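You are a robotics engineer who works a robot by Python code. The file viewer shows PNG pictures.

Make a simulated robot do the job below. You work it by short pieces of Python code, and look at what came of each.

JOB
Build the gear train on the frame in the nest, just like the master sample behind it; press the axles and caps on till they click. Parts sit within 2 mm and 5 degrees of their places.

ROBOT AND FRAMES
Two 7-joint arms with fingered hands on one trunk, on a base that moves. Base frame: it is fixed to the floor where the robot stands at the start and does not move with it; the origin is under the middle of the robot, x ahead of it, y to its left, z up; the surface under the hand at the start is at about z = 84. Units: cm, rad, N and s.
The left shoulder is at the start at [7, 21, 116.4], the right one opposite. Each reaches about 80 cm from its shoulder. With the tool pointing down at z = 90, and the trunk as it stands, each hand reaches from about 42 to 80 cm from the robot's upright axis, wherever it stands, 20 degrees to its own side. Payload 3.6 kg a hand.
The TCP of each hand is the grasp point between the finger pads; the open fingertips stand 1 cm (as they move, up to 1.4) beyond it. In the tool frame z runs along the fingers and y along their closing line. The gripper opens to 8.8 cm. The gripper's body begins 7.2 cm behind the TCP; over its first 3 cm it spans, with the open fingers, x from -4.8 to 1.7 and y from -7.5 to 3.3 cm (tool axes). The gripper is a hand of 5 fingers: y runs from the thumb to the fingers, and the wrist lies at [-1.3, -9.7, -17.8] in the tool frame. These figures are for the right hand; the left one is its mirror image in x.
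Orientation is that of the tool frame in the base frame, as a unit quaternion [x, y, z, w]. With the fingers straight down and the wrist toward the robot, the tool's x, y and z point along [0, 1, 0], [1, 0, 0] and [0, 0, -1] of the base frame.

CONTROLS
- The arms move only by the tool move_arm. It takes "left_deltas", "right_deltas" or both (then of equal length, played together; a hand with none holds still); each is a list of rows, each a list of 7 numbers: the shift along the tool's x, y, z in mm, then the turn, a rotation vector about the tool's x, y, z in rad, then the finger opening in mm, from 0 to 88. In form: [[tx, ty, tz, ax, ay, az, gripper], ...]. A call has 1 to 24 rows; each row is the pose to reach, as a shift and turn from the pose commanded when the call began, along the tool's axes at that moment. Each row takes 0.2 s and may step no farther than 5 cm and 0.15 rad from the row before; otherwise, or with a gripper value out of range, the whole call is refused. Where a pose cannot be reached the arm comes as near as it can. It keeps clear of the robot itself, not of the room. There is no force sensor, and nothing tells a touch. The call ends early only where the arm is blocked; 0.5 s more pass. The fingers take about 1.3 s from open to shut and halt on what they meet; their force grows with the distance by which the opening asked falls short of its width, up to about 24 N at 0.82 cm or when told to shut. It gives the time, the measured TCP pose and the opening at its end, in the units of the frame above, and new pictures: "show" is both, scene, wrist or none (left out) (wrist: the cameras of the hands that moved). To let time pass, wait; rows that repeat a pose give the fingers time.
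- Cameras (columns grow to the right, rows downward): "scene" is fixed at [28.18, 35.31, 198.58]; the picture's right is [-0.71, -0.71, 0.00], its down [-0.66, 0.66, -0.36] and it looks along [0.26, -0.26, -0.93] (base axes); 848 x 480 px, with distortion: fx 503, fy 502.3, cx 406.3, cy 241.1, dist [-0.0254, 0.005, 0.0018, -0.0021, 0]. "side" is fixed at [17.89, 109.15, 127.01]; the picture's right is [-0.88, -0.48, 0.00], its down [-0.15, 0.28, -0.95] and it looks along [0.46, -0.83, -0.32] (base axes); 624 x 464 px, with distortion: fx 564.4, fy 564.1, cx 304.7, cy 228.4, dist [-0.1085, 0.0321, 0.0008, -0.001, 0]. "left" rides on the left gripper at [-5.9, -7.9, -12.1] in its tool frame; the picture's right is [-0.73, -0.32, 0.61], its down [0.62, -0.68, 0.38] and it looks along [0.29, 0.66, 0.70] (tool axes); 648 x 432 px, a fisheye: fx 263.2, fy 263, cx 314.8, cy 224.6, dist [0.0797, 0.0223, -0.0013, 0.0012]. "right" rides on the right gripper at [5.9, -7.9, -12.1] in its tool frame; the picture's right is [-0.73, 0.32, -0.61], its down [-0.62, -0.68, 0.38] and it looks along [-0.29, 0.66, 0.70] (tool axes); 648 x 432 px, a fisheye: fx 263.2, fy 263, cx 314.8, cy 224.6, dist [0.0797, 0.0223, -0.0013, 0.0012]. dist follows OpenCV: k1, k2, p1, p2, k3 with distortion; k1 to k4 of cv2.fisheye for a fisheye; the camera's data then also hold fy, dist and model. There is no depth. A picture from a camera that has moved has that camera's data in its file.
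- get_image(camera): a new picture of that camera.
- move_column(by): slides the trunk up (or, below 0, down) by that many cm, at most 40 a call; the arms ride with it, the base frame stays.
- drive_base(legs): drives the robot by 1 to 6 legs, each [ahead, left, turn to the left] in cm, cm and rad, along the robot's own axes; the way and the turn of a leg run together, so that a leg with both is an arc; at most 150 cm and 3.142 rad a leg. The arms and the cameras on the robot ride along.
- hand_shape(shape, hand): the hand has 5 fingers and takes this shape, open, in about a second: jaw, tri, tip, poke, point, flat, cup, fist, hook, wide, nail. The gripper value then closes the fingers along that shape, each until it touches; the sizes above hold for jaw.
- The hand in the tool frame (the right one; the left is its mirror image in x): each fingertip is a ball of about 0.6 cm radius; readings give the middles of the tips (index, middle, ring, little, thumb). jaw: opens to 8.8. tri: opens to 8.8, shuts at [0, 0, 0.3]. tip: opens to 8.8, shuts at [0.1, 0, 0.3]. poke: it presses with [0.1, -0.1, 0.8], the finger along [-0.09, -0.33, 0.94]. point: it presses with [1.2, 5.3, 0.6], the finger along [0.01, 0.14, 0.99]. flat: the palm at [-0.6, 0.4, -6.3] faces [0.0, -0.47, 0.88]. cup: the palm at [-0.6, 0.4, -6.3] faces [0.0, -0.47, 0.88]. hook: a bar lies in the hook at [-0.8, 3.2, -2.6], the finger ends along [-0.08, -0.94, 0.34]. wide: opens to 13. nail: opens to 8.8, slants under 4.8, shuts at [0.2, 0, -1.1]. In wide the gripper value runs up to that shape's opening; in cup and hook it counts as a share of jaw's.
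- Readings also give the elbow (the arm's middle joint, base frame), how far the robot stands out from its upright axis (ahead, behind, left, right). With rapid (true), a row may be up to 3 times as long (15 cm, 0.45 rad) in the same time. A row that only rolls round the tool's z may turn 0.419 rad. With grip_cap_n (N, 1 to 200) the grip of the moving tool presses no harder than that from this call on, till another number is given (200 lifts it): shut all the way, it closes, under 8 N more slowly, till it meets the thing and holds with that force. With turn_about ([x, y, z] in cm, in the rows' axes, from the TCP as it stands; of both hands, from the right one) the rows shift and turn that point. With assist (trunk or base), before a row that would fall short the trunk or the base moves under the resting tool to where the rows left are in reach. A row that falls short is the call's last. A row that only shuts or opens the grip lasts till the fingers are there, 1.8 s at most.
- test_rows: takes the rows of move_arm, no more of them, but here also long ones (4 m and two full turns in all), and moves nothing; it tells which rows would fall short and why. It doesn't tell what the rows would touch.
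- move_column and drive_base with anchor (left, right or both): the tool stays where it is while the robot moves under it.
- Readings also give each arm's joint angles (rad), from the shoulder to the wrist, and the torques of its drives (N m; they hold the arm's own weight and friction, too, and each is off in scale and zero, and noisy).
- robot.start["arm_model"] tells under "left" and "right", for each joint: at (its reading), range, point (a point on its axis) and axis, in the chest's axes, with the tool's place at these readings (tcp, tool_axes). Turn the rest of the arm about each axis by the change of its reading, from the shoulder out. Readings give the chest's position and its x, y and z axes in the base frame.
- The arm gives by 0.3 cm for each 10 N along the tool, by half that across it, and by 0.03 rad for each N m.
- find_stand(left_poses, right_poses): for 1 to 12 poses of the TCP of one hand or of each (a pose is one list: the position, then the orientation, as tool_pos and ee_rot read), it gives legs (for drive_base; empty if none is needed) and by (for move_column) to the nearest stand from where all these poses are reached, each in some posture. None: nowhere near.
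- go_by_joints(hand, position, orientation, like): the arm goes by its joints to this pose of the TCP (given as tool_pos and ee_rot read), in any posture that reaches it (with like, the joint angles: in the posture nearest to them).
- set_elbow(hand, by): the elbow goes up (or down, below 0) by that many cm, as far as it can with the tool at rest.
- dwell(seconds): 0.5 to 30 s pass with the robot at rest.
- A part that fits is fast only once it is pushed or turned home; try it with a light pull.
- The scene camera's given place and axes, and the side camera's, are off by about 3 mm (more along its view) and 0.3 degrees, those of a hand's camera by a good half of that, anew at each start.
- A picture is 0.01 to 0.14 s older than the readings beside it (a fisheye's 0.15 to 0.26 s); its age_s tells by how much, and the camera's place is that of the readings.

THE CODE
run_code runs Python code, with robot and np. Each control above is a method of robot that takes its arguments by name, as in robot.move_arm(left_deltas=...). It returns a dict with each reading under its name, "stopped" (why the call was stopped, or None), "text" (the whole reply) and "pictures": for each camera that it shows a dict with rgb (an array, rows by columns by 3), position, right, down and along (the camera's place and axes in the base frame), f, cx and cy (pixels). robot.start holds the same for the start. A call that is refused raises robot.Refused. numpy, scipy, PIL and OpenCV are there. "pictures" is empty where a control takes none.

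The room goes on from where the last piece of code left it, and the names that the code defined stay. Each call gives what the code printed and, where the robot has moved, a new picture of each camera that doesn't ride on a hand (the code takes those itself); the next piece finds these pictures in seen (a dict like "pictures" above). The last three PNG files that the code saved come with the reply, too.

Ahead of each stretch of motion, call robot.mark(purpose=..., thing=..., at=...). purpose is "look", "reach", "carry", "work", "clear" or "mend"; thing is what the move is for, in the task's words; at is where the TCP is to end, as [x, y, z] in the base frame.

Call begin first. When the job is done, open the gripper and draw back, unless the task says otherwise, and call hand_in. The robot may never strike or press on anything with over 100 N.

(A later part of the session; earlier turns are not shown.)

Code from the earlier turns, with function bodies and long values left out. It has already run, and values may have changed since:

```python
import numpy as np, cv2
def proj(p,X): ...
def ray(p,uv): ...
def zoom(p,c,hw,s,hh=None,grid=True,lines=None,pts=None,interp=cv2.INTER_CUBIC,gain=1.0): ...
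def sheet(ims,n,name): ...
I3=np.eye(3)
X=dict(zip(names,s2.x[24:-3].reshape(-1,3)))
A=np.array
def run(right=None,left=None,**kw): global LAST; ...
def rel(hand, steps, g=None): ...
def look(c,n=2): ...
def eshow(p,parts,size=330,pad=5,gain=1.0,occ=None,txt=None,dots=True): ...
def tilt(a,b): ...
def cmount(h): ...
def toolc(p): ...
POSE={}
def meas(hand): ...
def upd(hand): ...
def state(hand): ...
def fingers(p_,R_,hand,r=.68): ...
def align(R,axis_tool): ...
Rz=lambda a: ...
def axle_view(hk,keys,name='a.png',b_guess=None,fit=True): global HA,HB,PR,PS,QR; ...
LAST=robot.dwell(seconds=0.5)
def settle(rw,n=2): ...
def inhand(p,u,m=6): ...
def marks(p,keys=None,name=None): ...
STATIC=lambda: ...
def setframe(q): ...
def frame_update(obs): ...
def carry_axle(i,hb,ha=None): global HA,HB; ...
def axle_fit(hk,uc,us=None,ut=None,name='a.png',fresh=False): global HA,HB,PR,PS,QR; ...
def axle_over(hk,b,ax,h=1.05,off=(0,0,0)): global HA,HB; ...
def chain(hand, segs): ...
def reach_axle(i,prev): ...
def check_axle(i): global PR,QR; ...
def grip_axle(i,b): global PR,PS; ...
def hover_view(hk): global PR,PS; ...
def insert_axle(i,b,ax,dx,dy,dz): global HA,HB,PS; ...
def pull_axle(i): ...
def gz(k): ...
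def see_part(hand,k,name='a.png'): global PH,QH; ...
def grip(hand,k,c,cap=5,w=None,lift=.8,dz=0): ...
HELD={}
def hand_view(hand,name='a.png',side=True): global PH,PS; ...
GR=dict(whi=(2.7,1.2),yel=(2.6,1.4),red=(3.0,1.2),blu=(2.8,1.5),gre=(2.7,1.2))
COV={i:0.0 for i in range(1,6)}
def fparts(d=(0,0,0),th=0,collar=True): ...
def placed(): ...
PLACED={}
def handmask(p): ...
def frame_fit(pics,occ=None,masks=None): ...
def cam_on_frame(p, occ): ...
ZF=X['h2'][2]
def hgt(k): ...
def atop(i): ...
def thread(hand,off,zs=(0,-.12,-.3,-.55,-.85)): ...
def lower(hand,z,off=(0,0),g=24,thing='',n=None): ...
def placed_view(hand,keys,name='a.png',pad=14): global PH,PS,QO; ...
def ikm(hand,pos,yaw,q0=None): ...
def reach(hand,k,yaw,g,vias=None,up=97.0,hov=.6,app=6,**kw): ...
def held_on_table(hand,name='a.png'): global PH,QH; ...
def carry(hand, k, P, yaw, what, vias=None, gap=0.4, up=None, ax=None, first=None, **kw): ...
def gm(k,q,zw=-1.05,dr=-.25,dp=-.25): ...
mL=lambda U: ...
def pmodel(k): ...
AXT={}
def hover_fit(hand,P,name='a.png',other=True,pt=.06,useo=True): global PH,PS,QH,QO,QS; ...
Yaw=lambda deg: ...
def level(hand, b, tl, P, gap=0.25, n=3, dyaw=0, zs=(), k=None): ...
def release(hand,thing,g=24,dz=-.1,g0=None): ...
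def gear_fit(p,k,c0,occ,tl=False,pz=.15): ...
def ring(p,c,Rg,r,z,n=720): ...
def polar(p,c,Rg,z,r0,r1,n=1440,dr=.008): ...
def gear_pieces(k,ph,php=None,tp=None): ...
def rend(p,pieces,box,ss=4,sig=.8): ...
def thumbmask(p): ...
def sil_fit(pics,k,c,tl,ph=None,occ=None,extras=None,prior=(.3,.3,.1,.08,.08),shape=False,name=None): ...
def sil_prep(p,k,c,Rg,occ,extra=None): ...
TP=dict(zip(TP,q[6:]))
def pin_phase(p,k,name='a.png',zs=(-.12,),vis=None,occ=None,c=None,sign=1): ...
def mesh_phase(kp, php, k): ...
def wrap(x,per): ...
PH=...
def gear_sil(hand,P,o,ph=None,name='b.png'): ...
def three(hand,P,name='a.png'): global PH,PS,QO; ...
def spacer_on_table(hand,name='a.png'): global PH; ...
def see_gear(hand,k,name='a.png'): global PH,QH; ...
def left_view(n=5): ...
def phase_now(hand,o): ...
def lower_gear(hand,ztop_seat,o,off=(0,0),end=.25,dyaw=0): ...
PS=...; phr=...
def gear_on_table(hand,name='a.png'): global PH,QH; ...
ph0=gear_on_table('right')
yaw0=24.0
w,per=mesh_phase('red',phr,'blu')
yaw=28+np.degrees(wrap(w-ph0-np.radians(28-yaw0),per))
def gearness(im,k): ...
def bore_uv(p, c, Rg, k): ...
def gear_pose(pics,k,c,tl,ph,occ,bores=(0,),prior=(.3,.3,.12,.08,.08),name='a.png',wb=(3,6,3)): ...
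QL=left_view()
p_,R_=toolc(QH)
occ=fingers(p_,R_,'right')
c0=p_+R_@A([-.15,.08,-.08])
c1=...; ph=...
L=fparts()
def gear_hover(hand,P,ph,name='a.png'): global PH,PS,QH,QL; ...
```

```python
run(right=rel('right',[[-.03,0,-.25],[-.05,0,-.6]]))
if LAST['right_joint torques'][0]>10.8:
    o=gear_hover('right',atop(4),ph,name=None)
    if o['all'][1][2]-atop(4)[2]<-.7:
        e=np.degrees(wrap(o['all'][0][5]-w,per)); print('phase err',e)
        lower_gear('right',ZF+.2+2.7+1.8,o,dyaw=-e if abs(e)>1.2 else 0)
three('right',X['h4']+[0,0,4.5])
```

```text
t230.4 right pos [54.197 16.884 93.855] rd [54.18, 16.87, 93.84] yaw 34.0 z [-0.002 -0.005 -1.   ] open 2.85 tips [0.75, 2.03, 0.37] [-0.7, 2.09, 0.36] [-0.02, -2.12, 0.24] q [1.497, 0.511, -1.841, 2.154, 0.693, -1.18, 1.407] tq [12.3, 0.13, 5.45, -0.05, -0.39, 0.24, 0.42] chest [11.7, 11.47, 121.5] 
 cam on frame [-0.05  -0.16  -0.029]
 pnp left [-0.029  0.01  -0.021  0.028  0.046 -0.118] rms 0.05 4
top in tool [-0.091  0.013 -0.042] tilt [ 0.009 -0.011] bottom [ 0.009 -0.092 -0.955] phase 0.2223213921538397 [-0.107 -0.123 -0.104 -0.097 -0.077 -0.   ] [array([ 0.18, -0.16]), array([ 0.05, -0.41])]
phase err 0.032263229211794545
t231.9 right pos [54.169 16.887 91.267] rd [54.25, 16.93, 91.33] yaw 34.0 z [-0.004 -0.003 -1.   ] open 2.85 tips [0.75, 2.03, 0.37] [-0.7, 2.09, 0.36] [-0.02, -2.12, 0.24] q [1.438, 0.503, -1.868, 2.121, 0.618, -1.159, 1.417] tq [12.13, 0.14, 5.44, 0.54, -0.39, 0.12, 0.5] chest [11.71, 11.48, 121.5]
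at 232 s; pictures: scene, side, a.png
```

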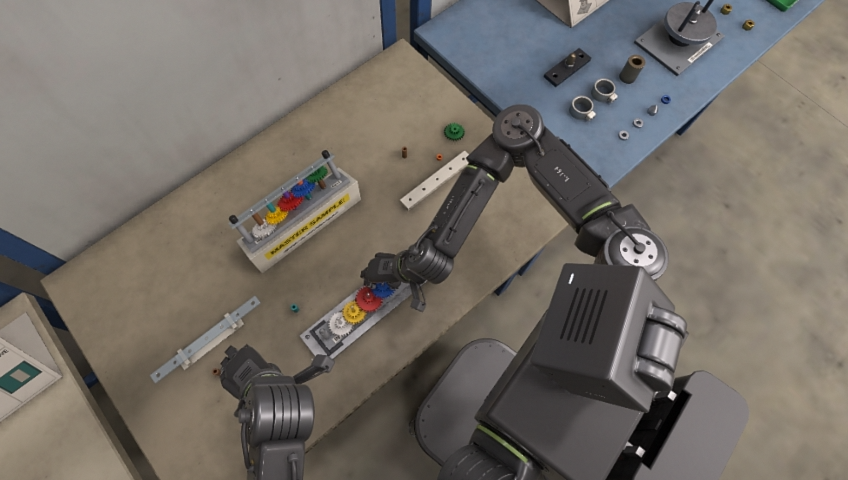

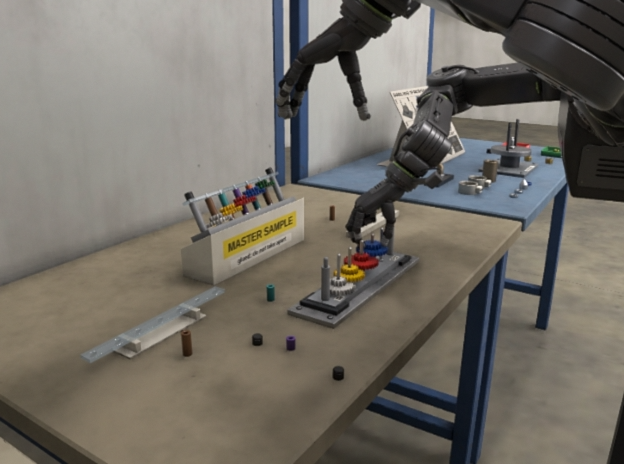

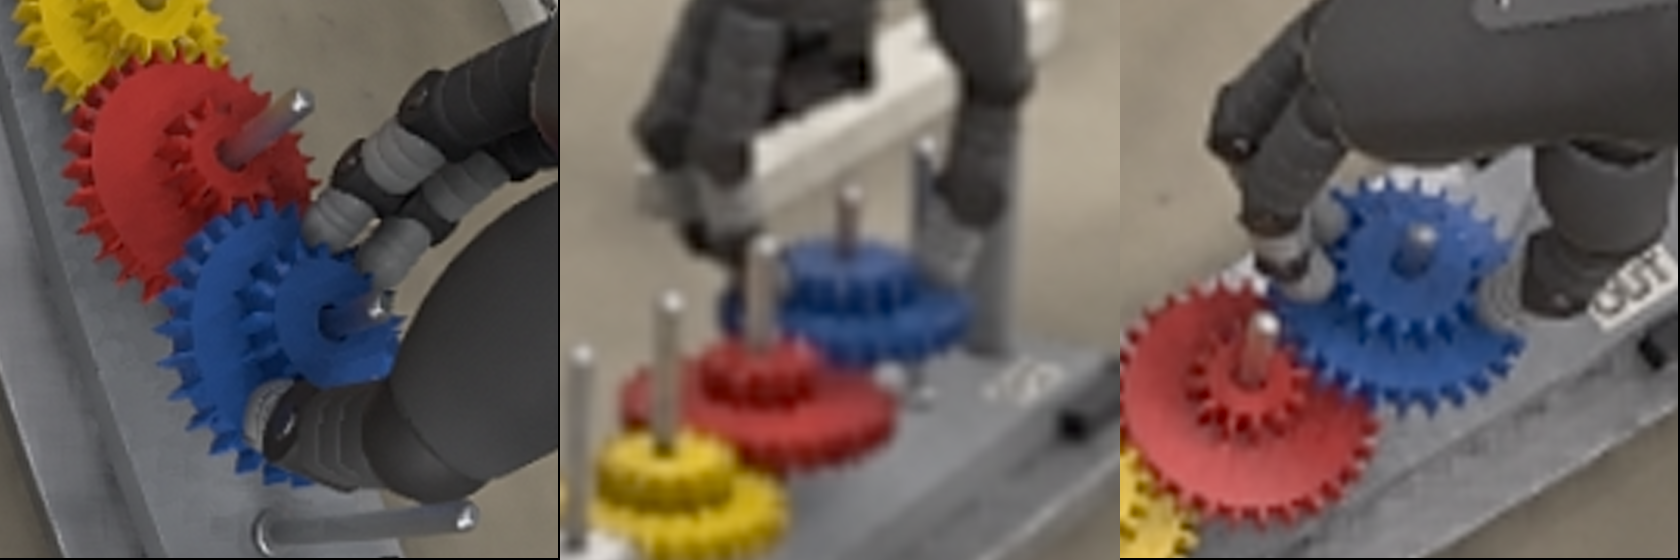

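```python
release('right','blue gear on axle 4',g=40,dz=-.03,g0=31)
PLACED['blu']=(4,2.9); COV[4]=4.7
placed_view('right',['blu'],pad=8,name='b.png')
if reach('right','brR',14,26,vias=[[60,1,96.5]],up=96.5,hov=.7):
    c=see_part('right','brR')
```

```text
t233.3 right pos [54.175 16.888 91.295] rd [54.25, 16.93, 91.36] yaw 34.0 z [-0.003 -0.003 -1.   ] open 3.79 tips [0.73, 2.54, 0.33] [-0.61, 2.65, 0.31] [-0.01, -2.61, 0.34] q [1.438, 0.503, -1.868, 2.121, 0.618, -1.159, 1.417] tq [12.38, 0.47, 5.52, 0.55, -0.31, 0.14, 0.47] chest [11.7, 11.48, 121.5] 
16 rows
t237.3 right pos [ 76.88  -12.626  87.539] rd [76.82, -12.6, 87.52] yaw 14.2 z [ 0.004  0.    -1.   ] open 2.7 tips [0.79, 1.91, 0.33] [-0.66, 1.93, 0.33] [-0.08, -1.94, 0.25] q [1.477, 0.911, -1.946, 1.386, 1.175, -0.536, 0.654] tq [13.75, 0.84, 5.66, -0.94, -0.07, 0.37, 0.5] chest [11.71, 11.27, 121.19] 
brR [ 76.88  -12.531  87.723] map [ 76.86  -12.641  87.723] in tool [ 0.119 -0.01  -0.171] []
at 237 s; pictures: scene, side, b.png, a.png
```

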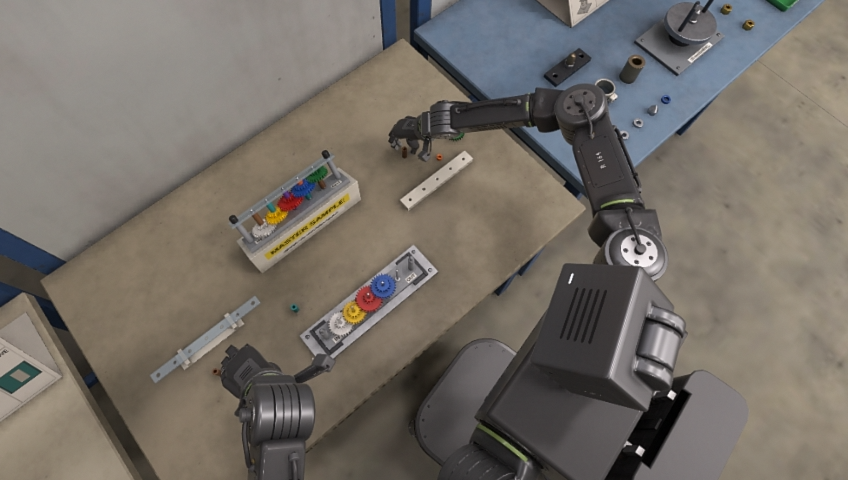

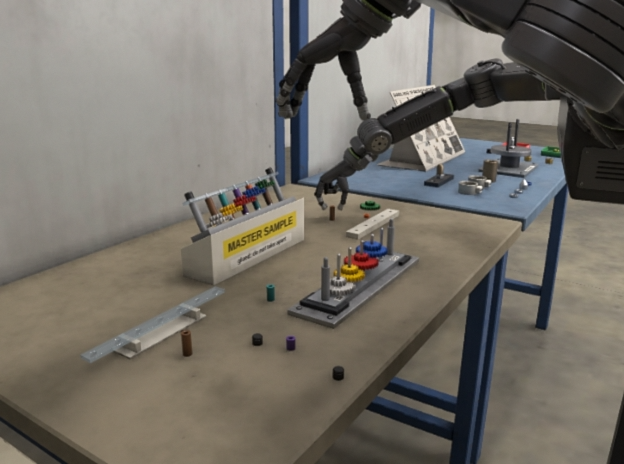

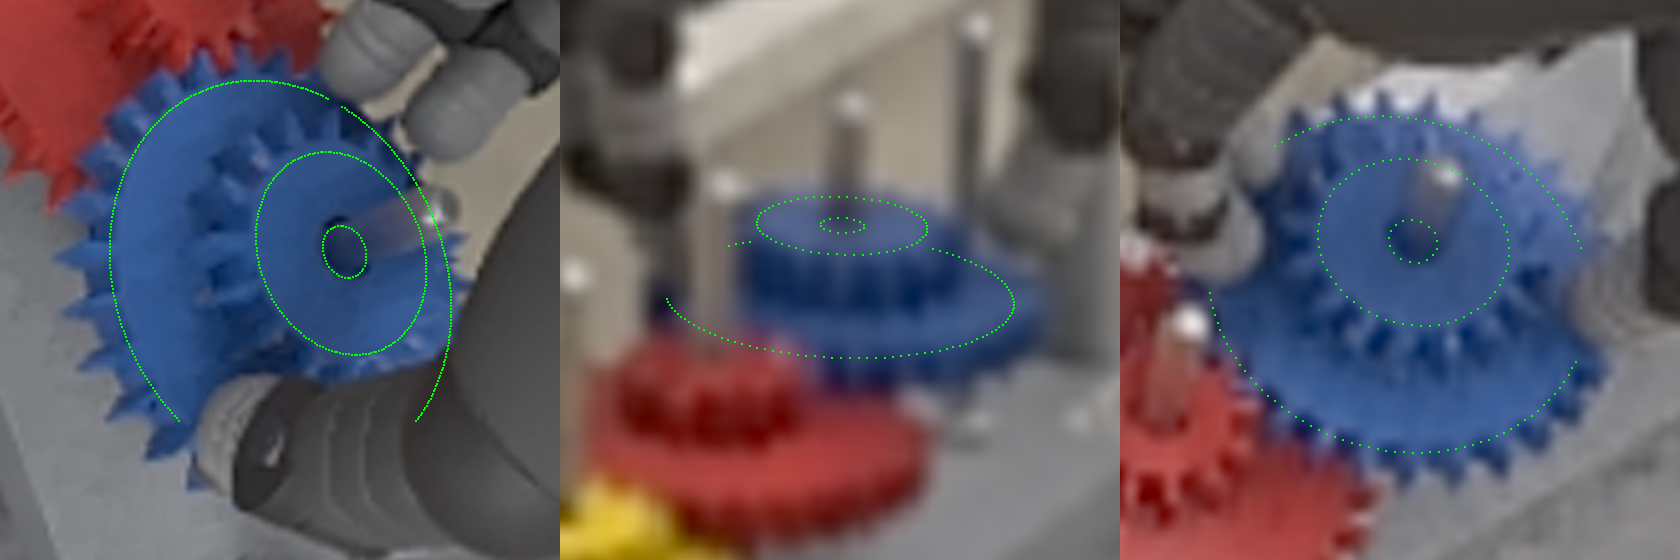

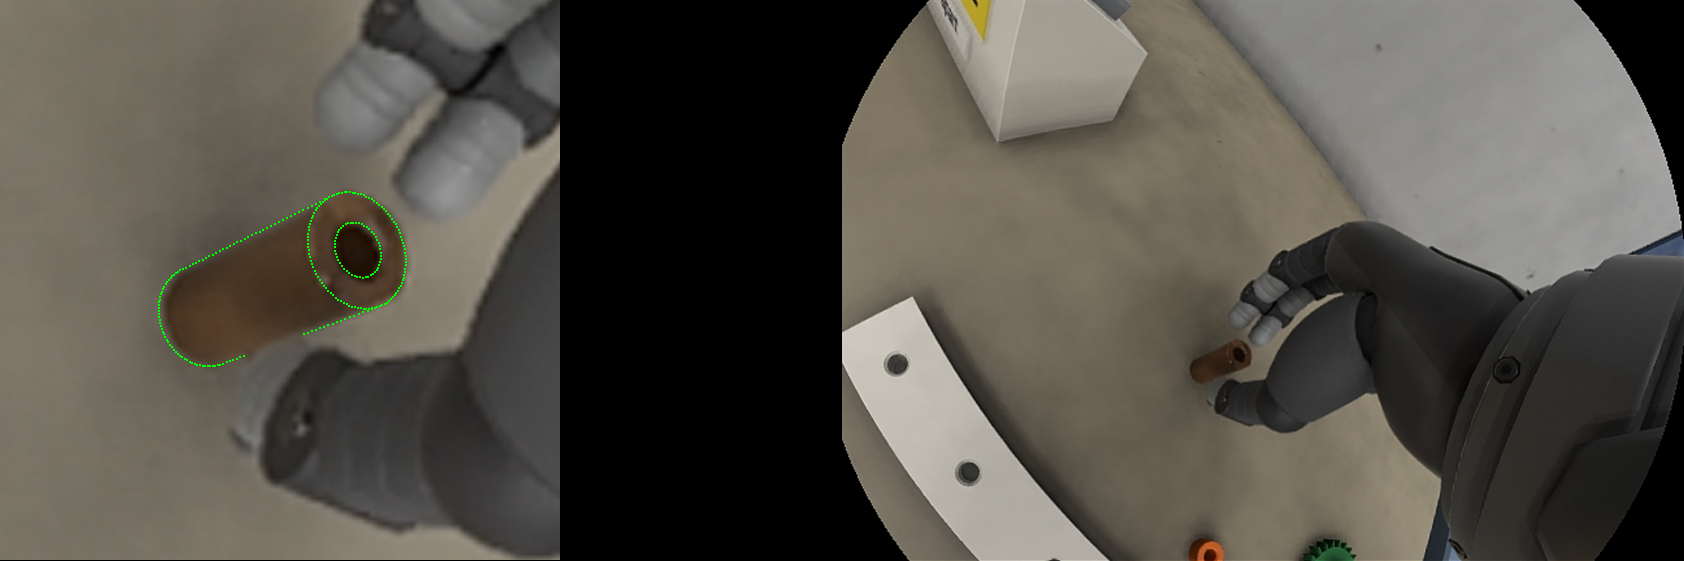

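```python
GC=A([0.0,0.04,0])
grip('right','brR',c,cap=3,w=19,dz=-.3)
q=spacer_on_table('right','b.png')
if np.abs(q[3:]).max()<.1 and carry('right','brR',atop(5),28,'brown spacer onto axle 5',gap=.4,up=98.0,first=95,vias=[[62,2]],rad=[4,6,1.6]):
    o=hover_fit('right',atop(5),useo=False)
```

```text
t239.3 right pos [ 76.756 -12.57   87.104] rd [76.68, -12.5, 87.06] yaw 14.2 z [ 0.003  0.002 -1.   ] open 0.56 tips [0.72, 0.86, 0.26] [-0.68, 1.08, 0.4] [0.07, -1.0, 0.24] q [1.464, 0.908, -1.944, 1.384, 1.159, -0.529, 0.667] tq [13.82, 1.72, 5.41, -0.92, -0.01, 0.43, 0.5] chest [11.7, 11.27, 121.19] 
held at ('brR', array([ 0.009,  0.131, -0.619]))
held ('brR', array([-0.304,  0.135, -0.597])) [ 0.081 -0.302  0.007  0.018  0.018]
16 rows
t243.4 right pos [53.678 12.903 96.549] rd [53.7, 12.86, 96.54] yaw 28.0 z [-0.004  0.002 -1.   ] open 0.52 tips [0.72, 0.86, 0.26] [-0.68, 1.08, 0.4] [0.06, -0.88, 0.25] q [1.576, 0.628, -1.841, 2.288, 0.738, -1.248, 1.487] tq [11.87, 0.99, 5.23, -0.14, -0.33, 0.17, 0.41] chest [11.57, 11.39, 121.42] 
 cam on frame [-0.037 -0.03  -0.072]
 pnp left [-0.02   0.015 -0.003  0.04   0.075 -0.084] rms 0.04 4
 cam on frame [-0.036  0.015  0.024]
hand q [ 0.029  0.01  -0.004  0.016  0.018] bottom-rod top [-0.036  0.177  0.441] top in tool [-0.309  0.166 -0.593]
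hand+side q [-0.09   0.022  0.122  0.015  0.006] bottom-rod top [-0.113  0.186  0.567] top in tool [-0.242  0.065 -0.718]
at 243 s; pictures: scene, side, b.png, a.png
```

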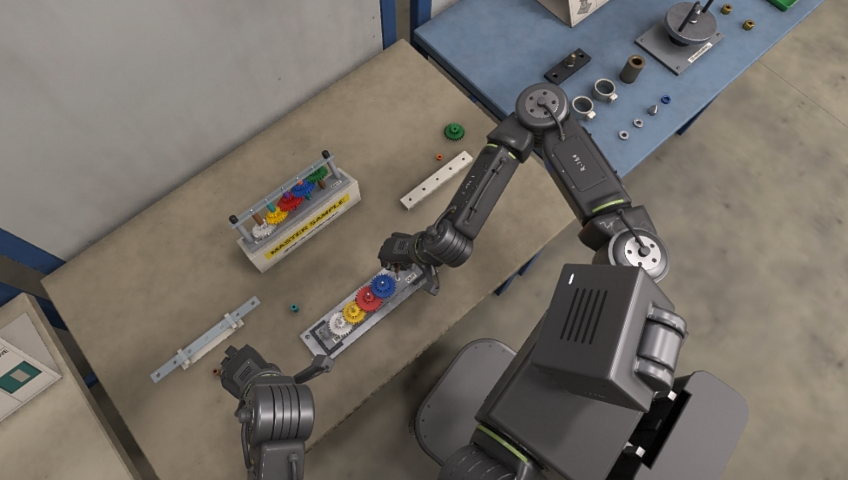

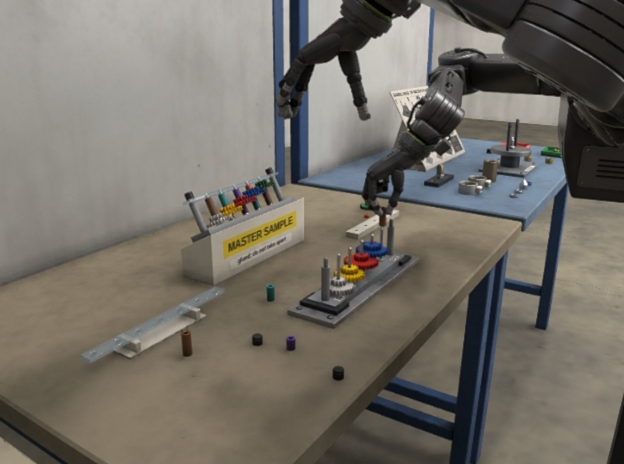

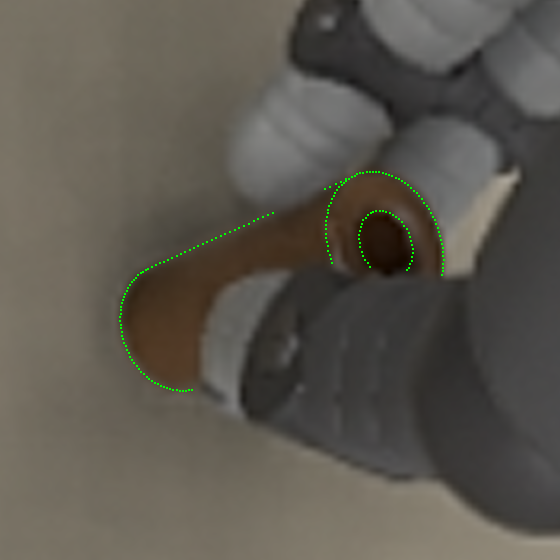

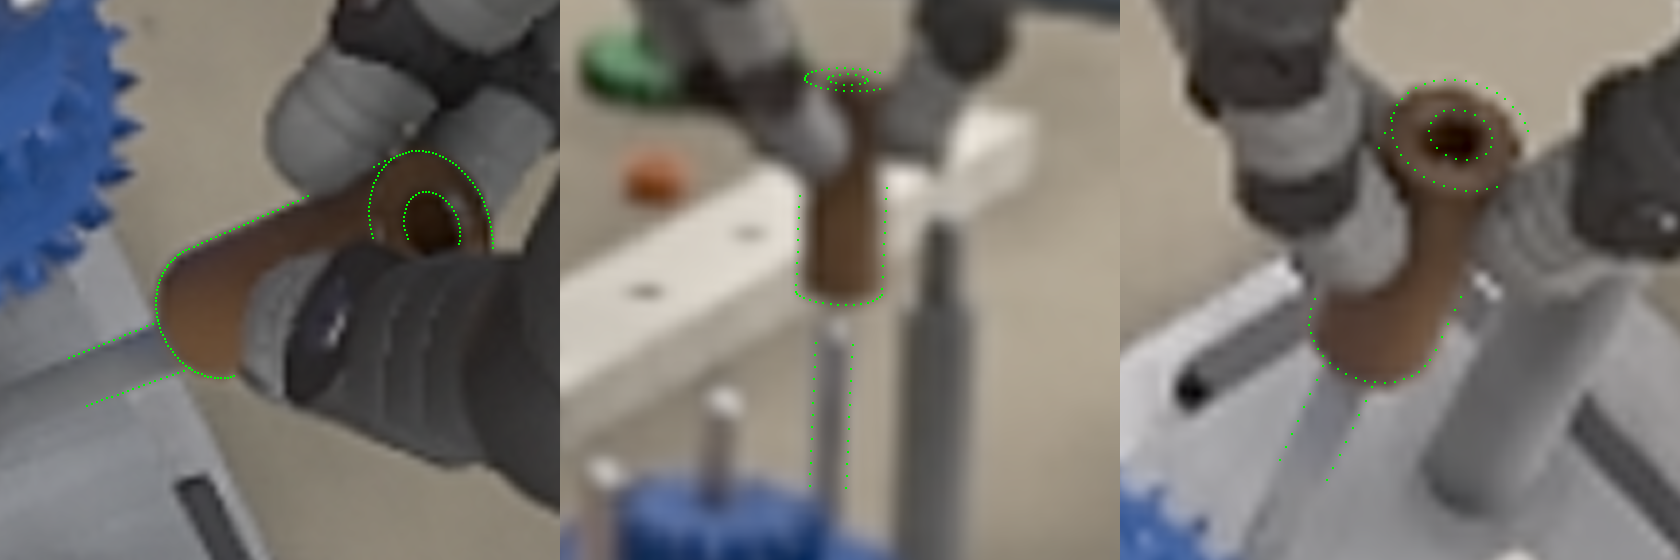

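```python
HELD['right']=('brR',A([-.27,.11,-.66]))
run(right=settle(rel('right',[[.05,-.1,-.15],[.07,-.14,-.3]]),2))
o=hover_fit('right',atop(5),useo=False)
```

```text
t244.2 right pos [53.668 12.721 96.195] rd [53.7, 12.71, 96.26] yaw 27.9 z [-0.006  0.003 -1.   ] open 0.52 tips [0.72, 0.86, 0.26] [-0.68, 1.08, 0.4] [0.06, -0.88, 0.25] q [1.569, 0.635, -1.847, 2.285, 0.726, -1.241, 1.484] tq [11.78, 0.25, 5.23, -0.01, -0.31, 0.1, 0.46] chest [11.58, 11.39, 121.42] 
 cam on frame [ 0.126 -0.103 -0.027]
 pnp left [-0.011  0.012 -0.     0.025  0.042 -0.08 ] rms 0.04 4
 cam on frame [-0.046  0.013 -0.006]
hand q [ 0.021 -0.02  -0.02   0.021  0.014] bottom-rod top [ 0.082 -0.094  0.132] top in tool [-0.297  0.12  -0.641]
hand+side q [-0.079  0.02   0.078  0.009  0.001] bottom-rod top [ 0.026 -0.096  0.228] top in tool [-0.215  0.049 -0.737]
at 244 s; pictures: scene, side, a.png
```

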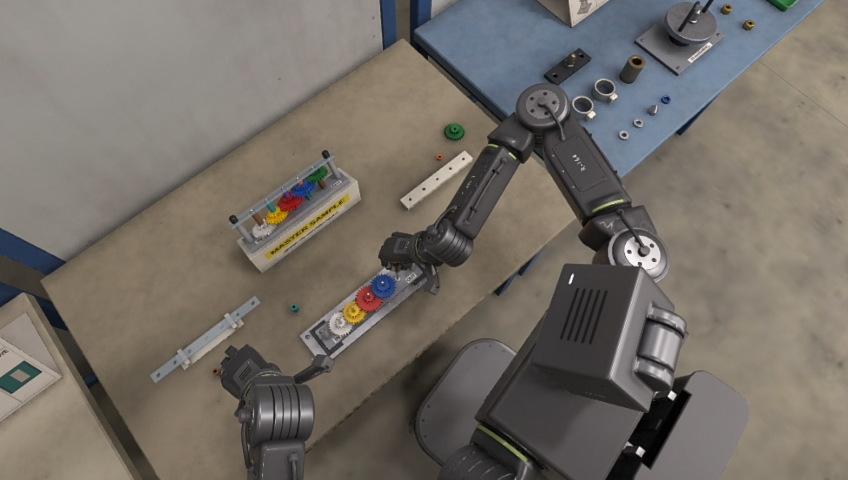

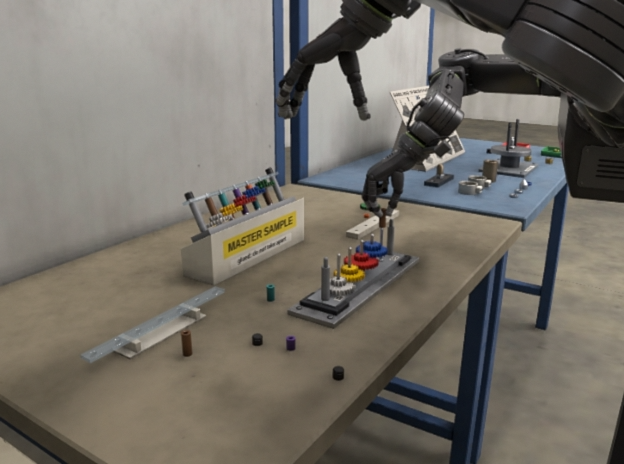

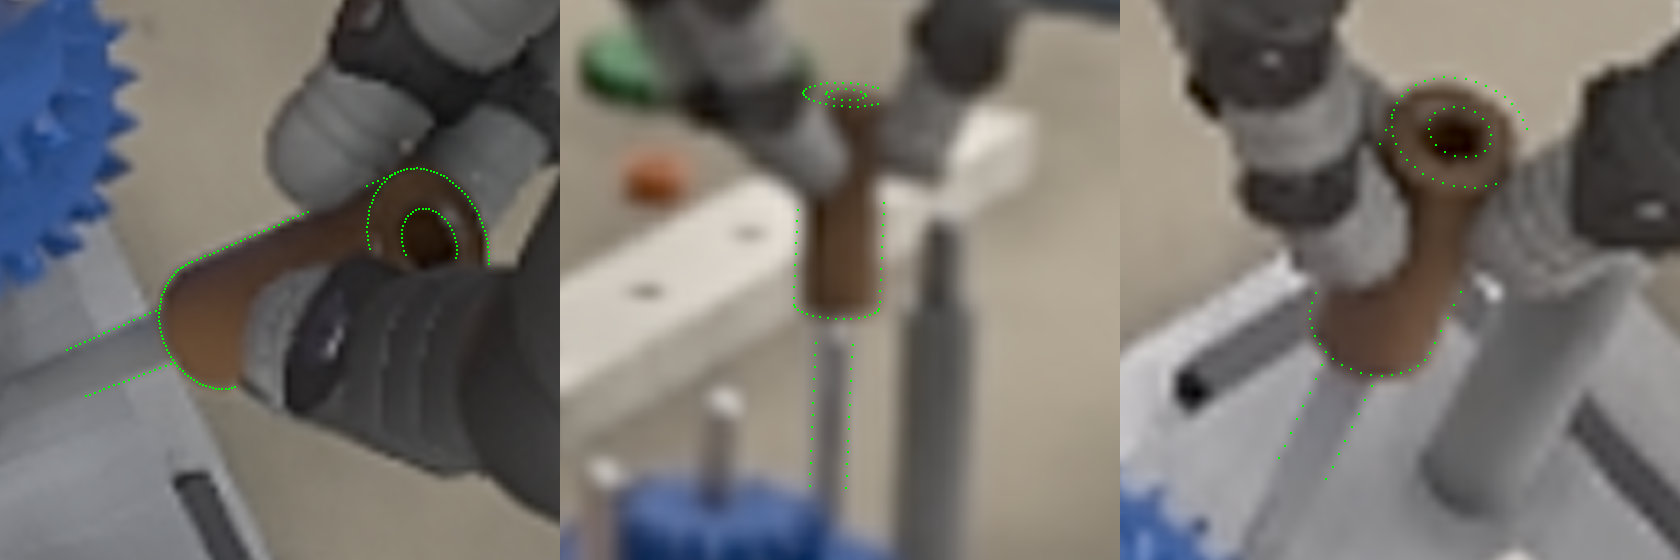

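```python
thread('right',[.04,-.09],zs=(-.05,-.2,-.42,-.8))
o=hover_fit('right',atop(5),useo=False)
```

```text
t245.5 right pos [53.569 12.812 95.51 ] rd [53.6, 12.73, 95.48] yaw 27.9 z [-0.004  0.002 -1.   ] open 0.52 tips [0.72, 0.86, 0.26] [-0.68, 1.08, 0.4] [0.06, -0.88, 0.25] q [1.55, 0.63, -1.855, 2.279, 0.702, -1.239, 1.491] tq [11.17, 0.92, 4.98, 0.12, -0.34, 0.18, 0.46] chest [11.58, 11.39, 121.42] 
 cam on frame [ 0.119 -0.139 -0.032]
 pnp left [-0.02   0.013  0.001  0.015  0.067 -0.134] rms 0.04 4
 cam on frame [-0.023 -0.001  0.006]
hand q [-0.013  0.001 -0.005  0.013 -0.014] bottom-rod top [ 0.041  0.002 -0.481] top in tool [-0.263  0.099 -0.655]
hand+side q [-0.057 -0.002  0.039  0.016 -0.018] bottom-rod top [ 0.009  0.01  -0.437] top in tool [-0.245  0.058 -0.699]
at 246 s; pictures: scene, side, a.png
```

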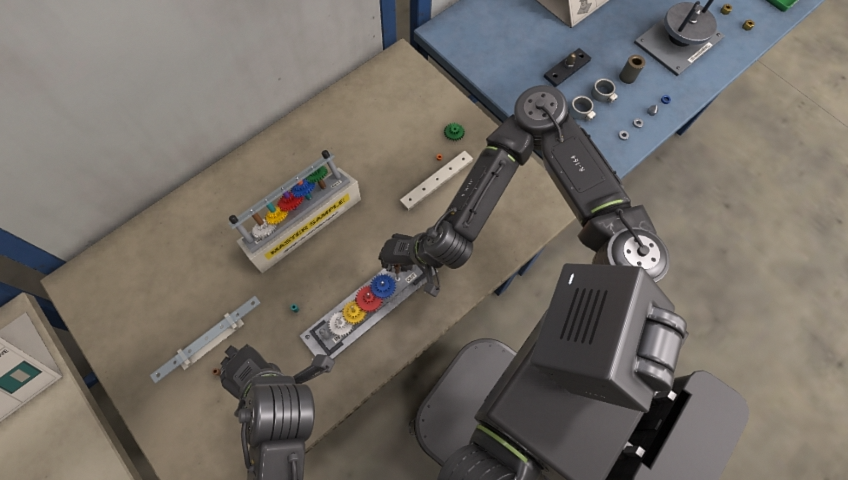

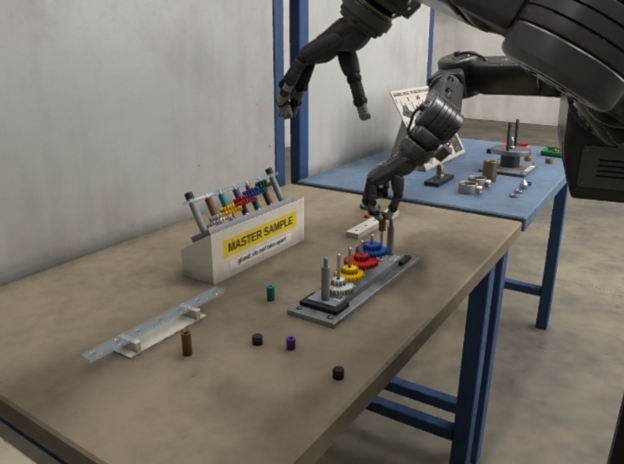

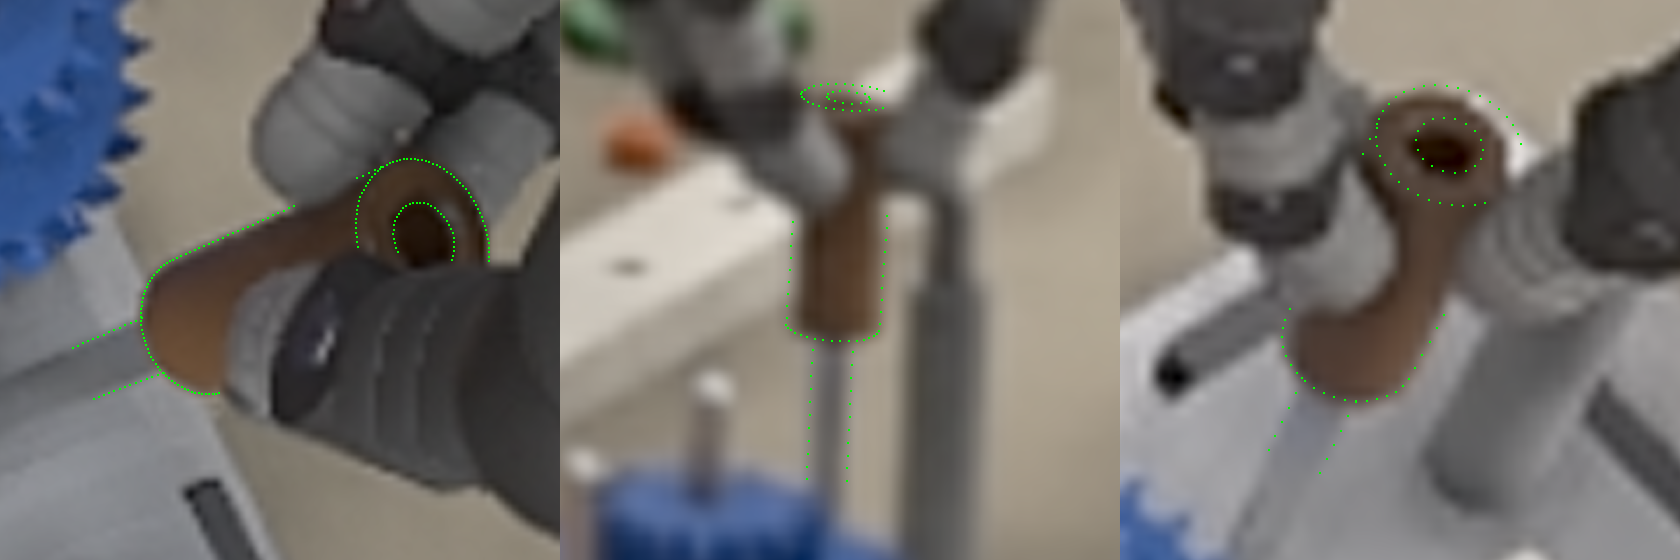

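```python
lower('right',91.6,(0,0),n=6)
if LAST['right_joint torques'][0]>10:
    release('right','brown spacer on axle 5',g=21,dz=-.03)
    PLACED['brR']=(5,.2); COV[5]=3.8
    placed_view('right',['brR'],pad=12,name='a.png')
```

```text
t247.1 right pos [53.733 12.832 91.41 ] rd [53.7, 12.81, 91.39] yaw 27.9 z [-0.006  0.001 -1.   ] open 0.52 tips [0.72, 0.86, 0.26] [-0.68, 1.08, 0.4] [0.06, -0.88, 0.25] q [1.47, 0.613, -1.913, 2.227, 0.583, -1.201, 1.52] tq [11.47, 0.38, 5.11, 0.37, -0.38, 0.19, 0.47] chest [11.67, 11.38, 121.41] 
t248.8 right pos [53.751 12.829 91.417] rd [53.72, 12.81, 91.4] yaw 27.9 z [-0.005  0.001 -1.   ] open 2.21 tips [0.76, 1.61, 0.3] [-0.81, 1.72, 0.24] [0.02, -1.74, 0.26] q [1.47, 0.613, -1.913, 2.227, 0.581, -1.201, 1.52] tq [11.79, 0.72, 5.28, 0.48, -0.32, 0.11, 0.46] chest [11.66, 11.37, 121.41]
at 249 s; pictures: scene, side, a.png
```

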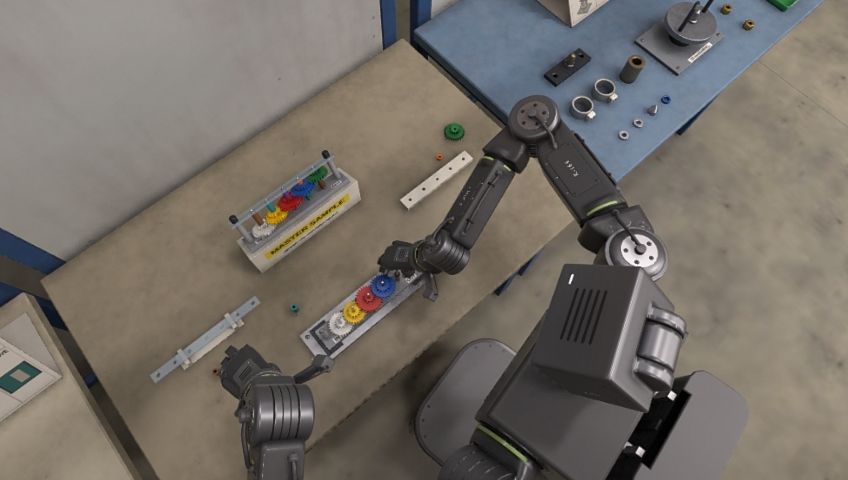

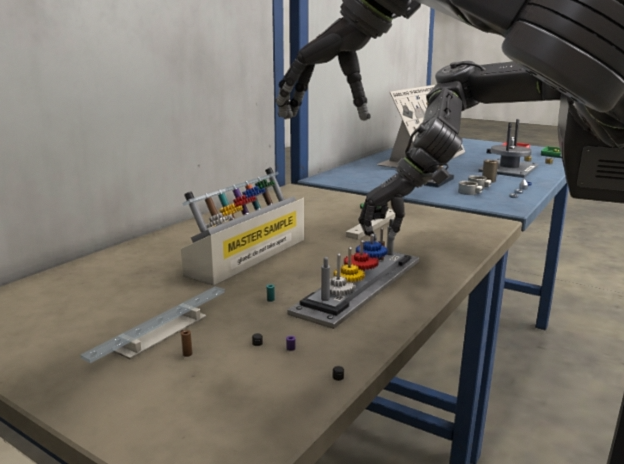

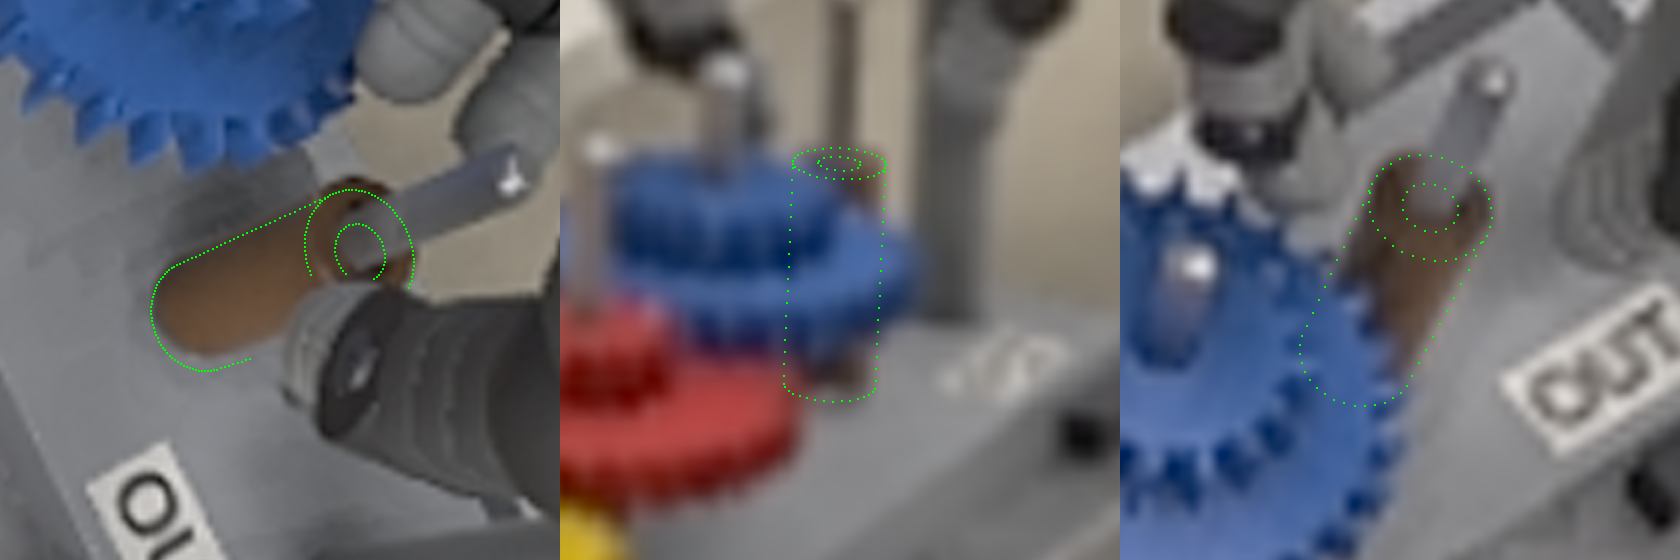

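```python
def see_gear(hand,k,name='a.png'):
    global PH,QH
    PH=look(hand,3); QH=PH; p_,R_=toolc(QH); POSE[hand]=(0.5*p_+.5*POSE[hand][0],R_); QH=dict(PH); QH['position']=PH['position']+POSE[hand][0]-p_; p_=POSE[hand][0]; occ=fingers(p_,R_,hand)
    c=X[k].copy(); c,q=sil_fit([QH],k,c,(0,0),occ=occ,prior=(.4,.4,.003,.002,.002))
    c,tl,ph,ex,res=gear_pose([QH],k,c,(0,0),q[5],occ,prior=(.3,.3,.003,.002,.002),name=None)
    print(k,c,'map',X[k],'in tool',R_.T@(c-p_),'phase',ph,ex,res)
    sheet([eshow(QH,[(c,I3,pmodel(k))],560,pad=25,gain=1.3,occ=occ),zoom(QH,(324,216),324,1.3,216,grid=False)],2,name); return c
if reach('right','gre',10,40,vias=[[58,3,96.5]],up=96.5,hov=.7):
    c=see_gear('right','gre')
    QO=left_view(); PS=look('side',4); PC=look('scene',4)
    for nm,pics in (('left',[QO]),('all',[QO,PS,PC])): print(nm,frame_fit(pics))
    phb=pin_phase(QO,'blu',name='b.png')
```

```text
18 rows
t253.1 right pos [ 72.327 -27.207  86.613] rd [72.38, -27.17, 86.63] yaw 9.9 z [ 0.002 -0.004 -1.   ] open 3.96 tips [0.7, 2.65, 0.35] [-0.78, 2.57, 0.3] [-0.04, -2.64, 0.16] q [1.456, 1.192, -1.988, 1.37, 1.449, -0.41, 0.264] tq [11.4, 2.2, 5.11, -1.19, 0.12, 0.47, 0.45] chest [11.79, 11.28, 121.57] 
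gre [ 72.464 -27.084  85.933] map [ 72.568 -27.117  85.934] in tool [0.109 0.174 0.675] phase -0.09678323743948665 [-0.125 -0.123] [array([0.86, 0.21])]
 pnp left [ 0.02   0.02   0.005  0.059 -0.067 -0.022] rms 0.10 4
left [-0.015  0.003  0.002]
all [-0.008  0.002  0.003]
  r 1.38 phase deg -11.2 amp 3.9
  r 1.47 phase deg -10.8 amp 6.0
  r 1.56 phase deg -10.7 amp 8.0
centre off [-0.037 -0.028]
at 253 s; pictures: scene, side, a.png, b.png
```

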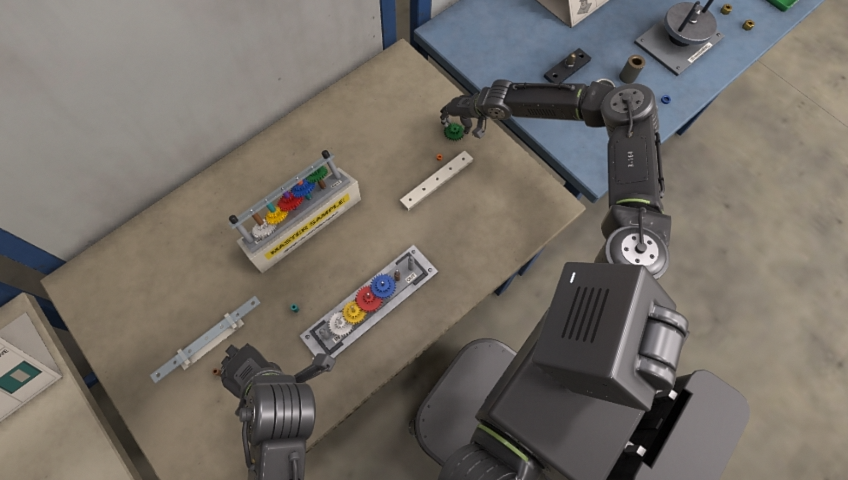

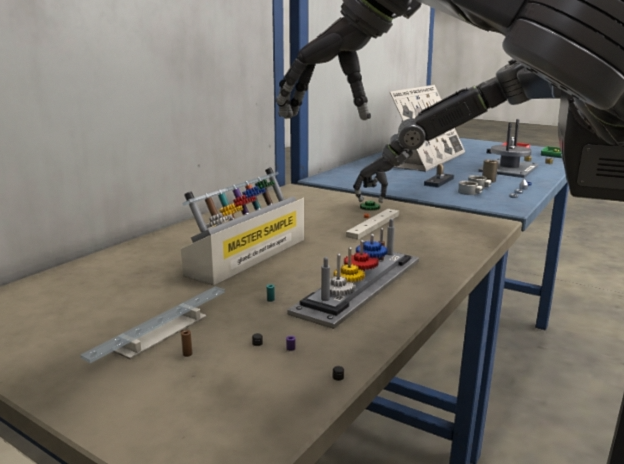

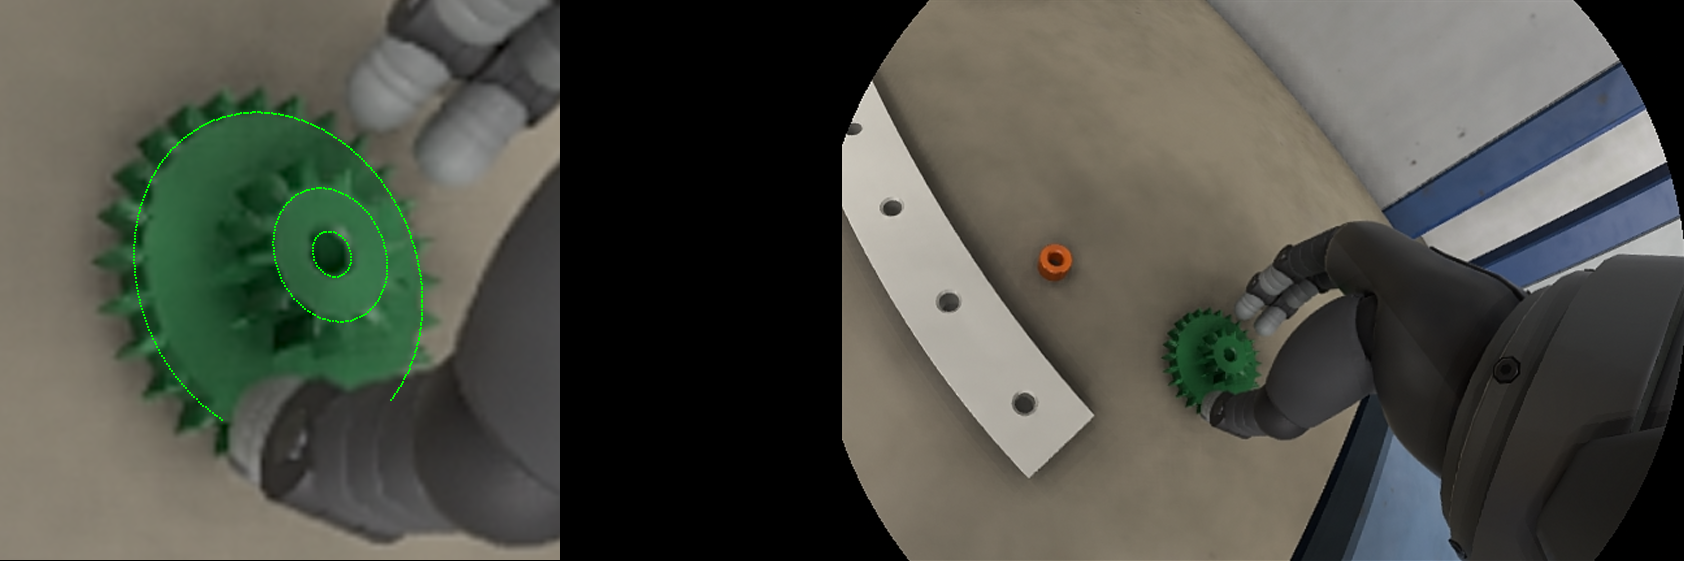

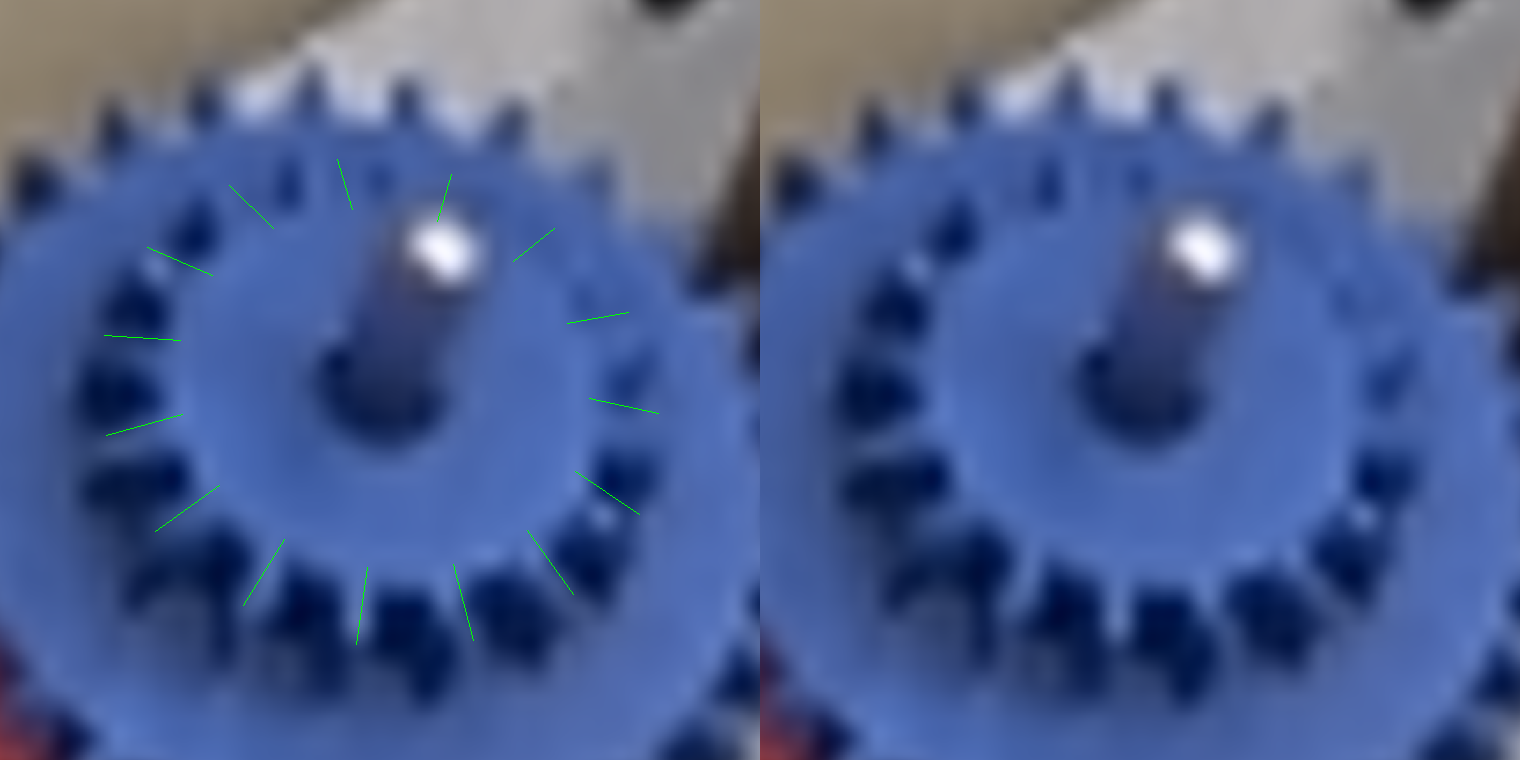

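```python
print(GR)
for gb,gg in ((1.5,2.7),(1.6,2.6)):
    GR['blu']=(GR['blu'][0],gb); GR['gre']=(gg,GR['gre'][1]); print(gb,gg)
    phb=pin_phase(QO,'blu',name='b.png')
    c=see_gear('right','gre')
```

```text
{'whi': (2.7, 1.2), 'yel': (2.6, 1.4), 'red': (3.0, 1.2), 'blu': (2.8, 1.5), 'gre': (2.7, 1.2)}
1.5 2.7
  r 1.38 phase deg -11.2 amp 3.9
  r 1.47 phase deg -10.8 amp 6.0
  r 1.56 phase deg -10.7 amp 8.0
centre off [-0.037 -0.028]
gre [ 72.454 -27.089  85.933] map [ 72.568 -27.117  85.934] in tool [0.11  0.173 0.672] phase -0.09725442128641386 [-0.125 -0.121] [array([0.86, 0.21])]
1.6 2.6
  r 1.48 phase deg -3.6 amp 9.2
  r 1.57 phase deg -3.4 amp 8.4
  r 1.6600000000000001 phase deg -3.0 amp 5.2
centre off [-0.037 -0.028]
gre [ 72.496 -27.056  85.933] map [ 72.568 -27.117  85.934] in tool [0.139 0.225 0.67 ] phase 0.10433987757631752 [-0.05  -0.121] [array([ 0.84, -0.73])]
at 253 s; pictures: b.png, a.png
```

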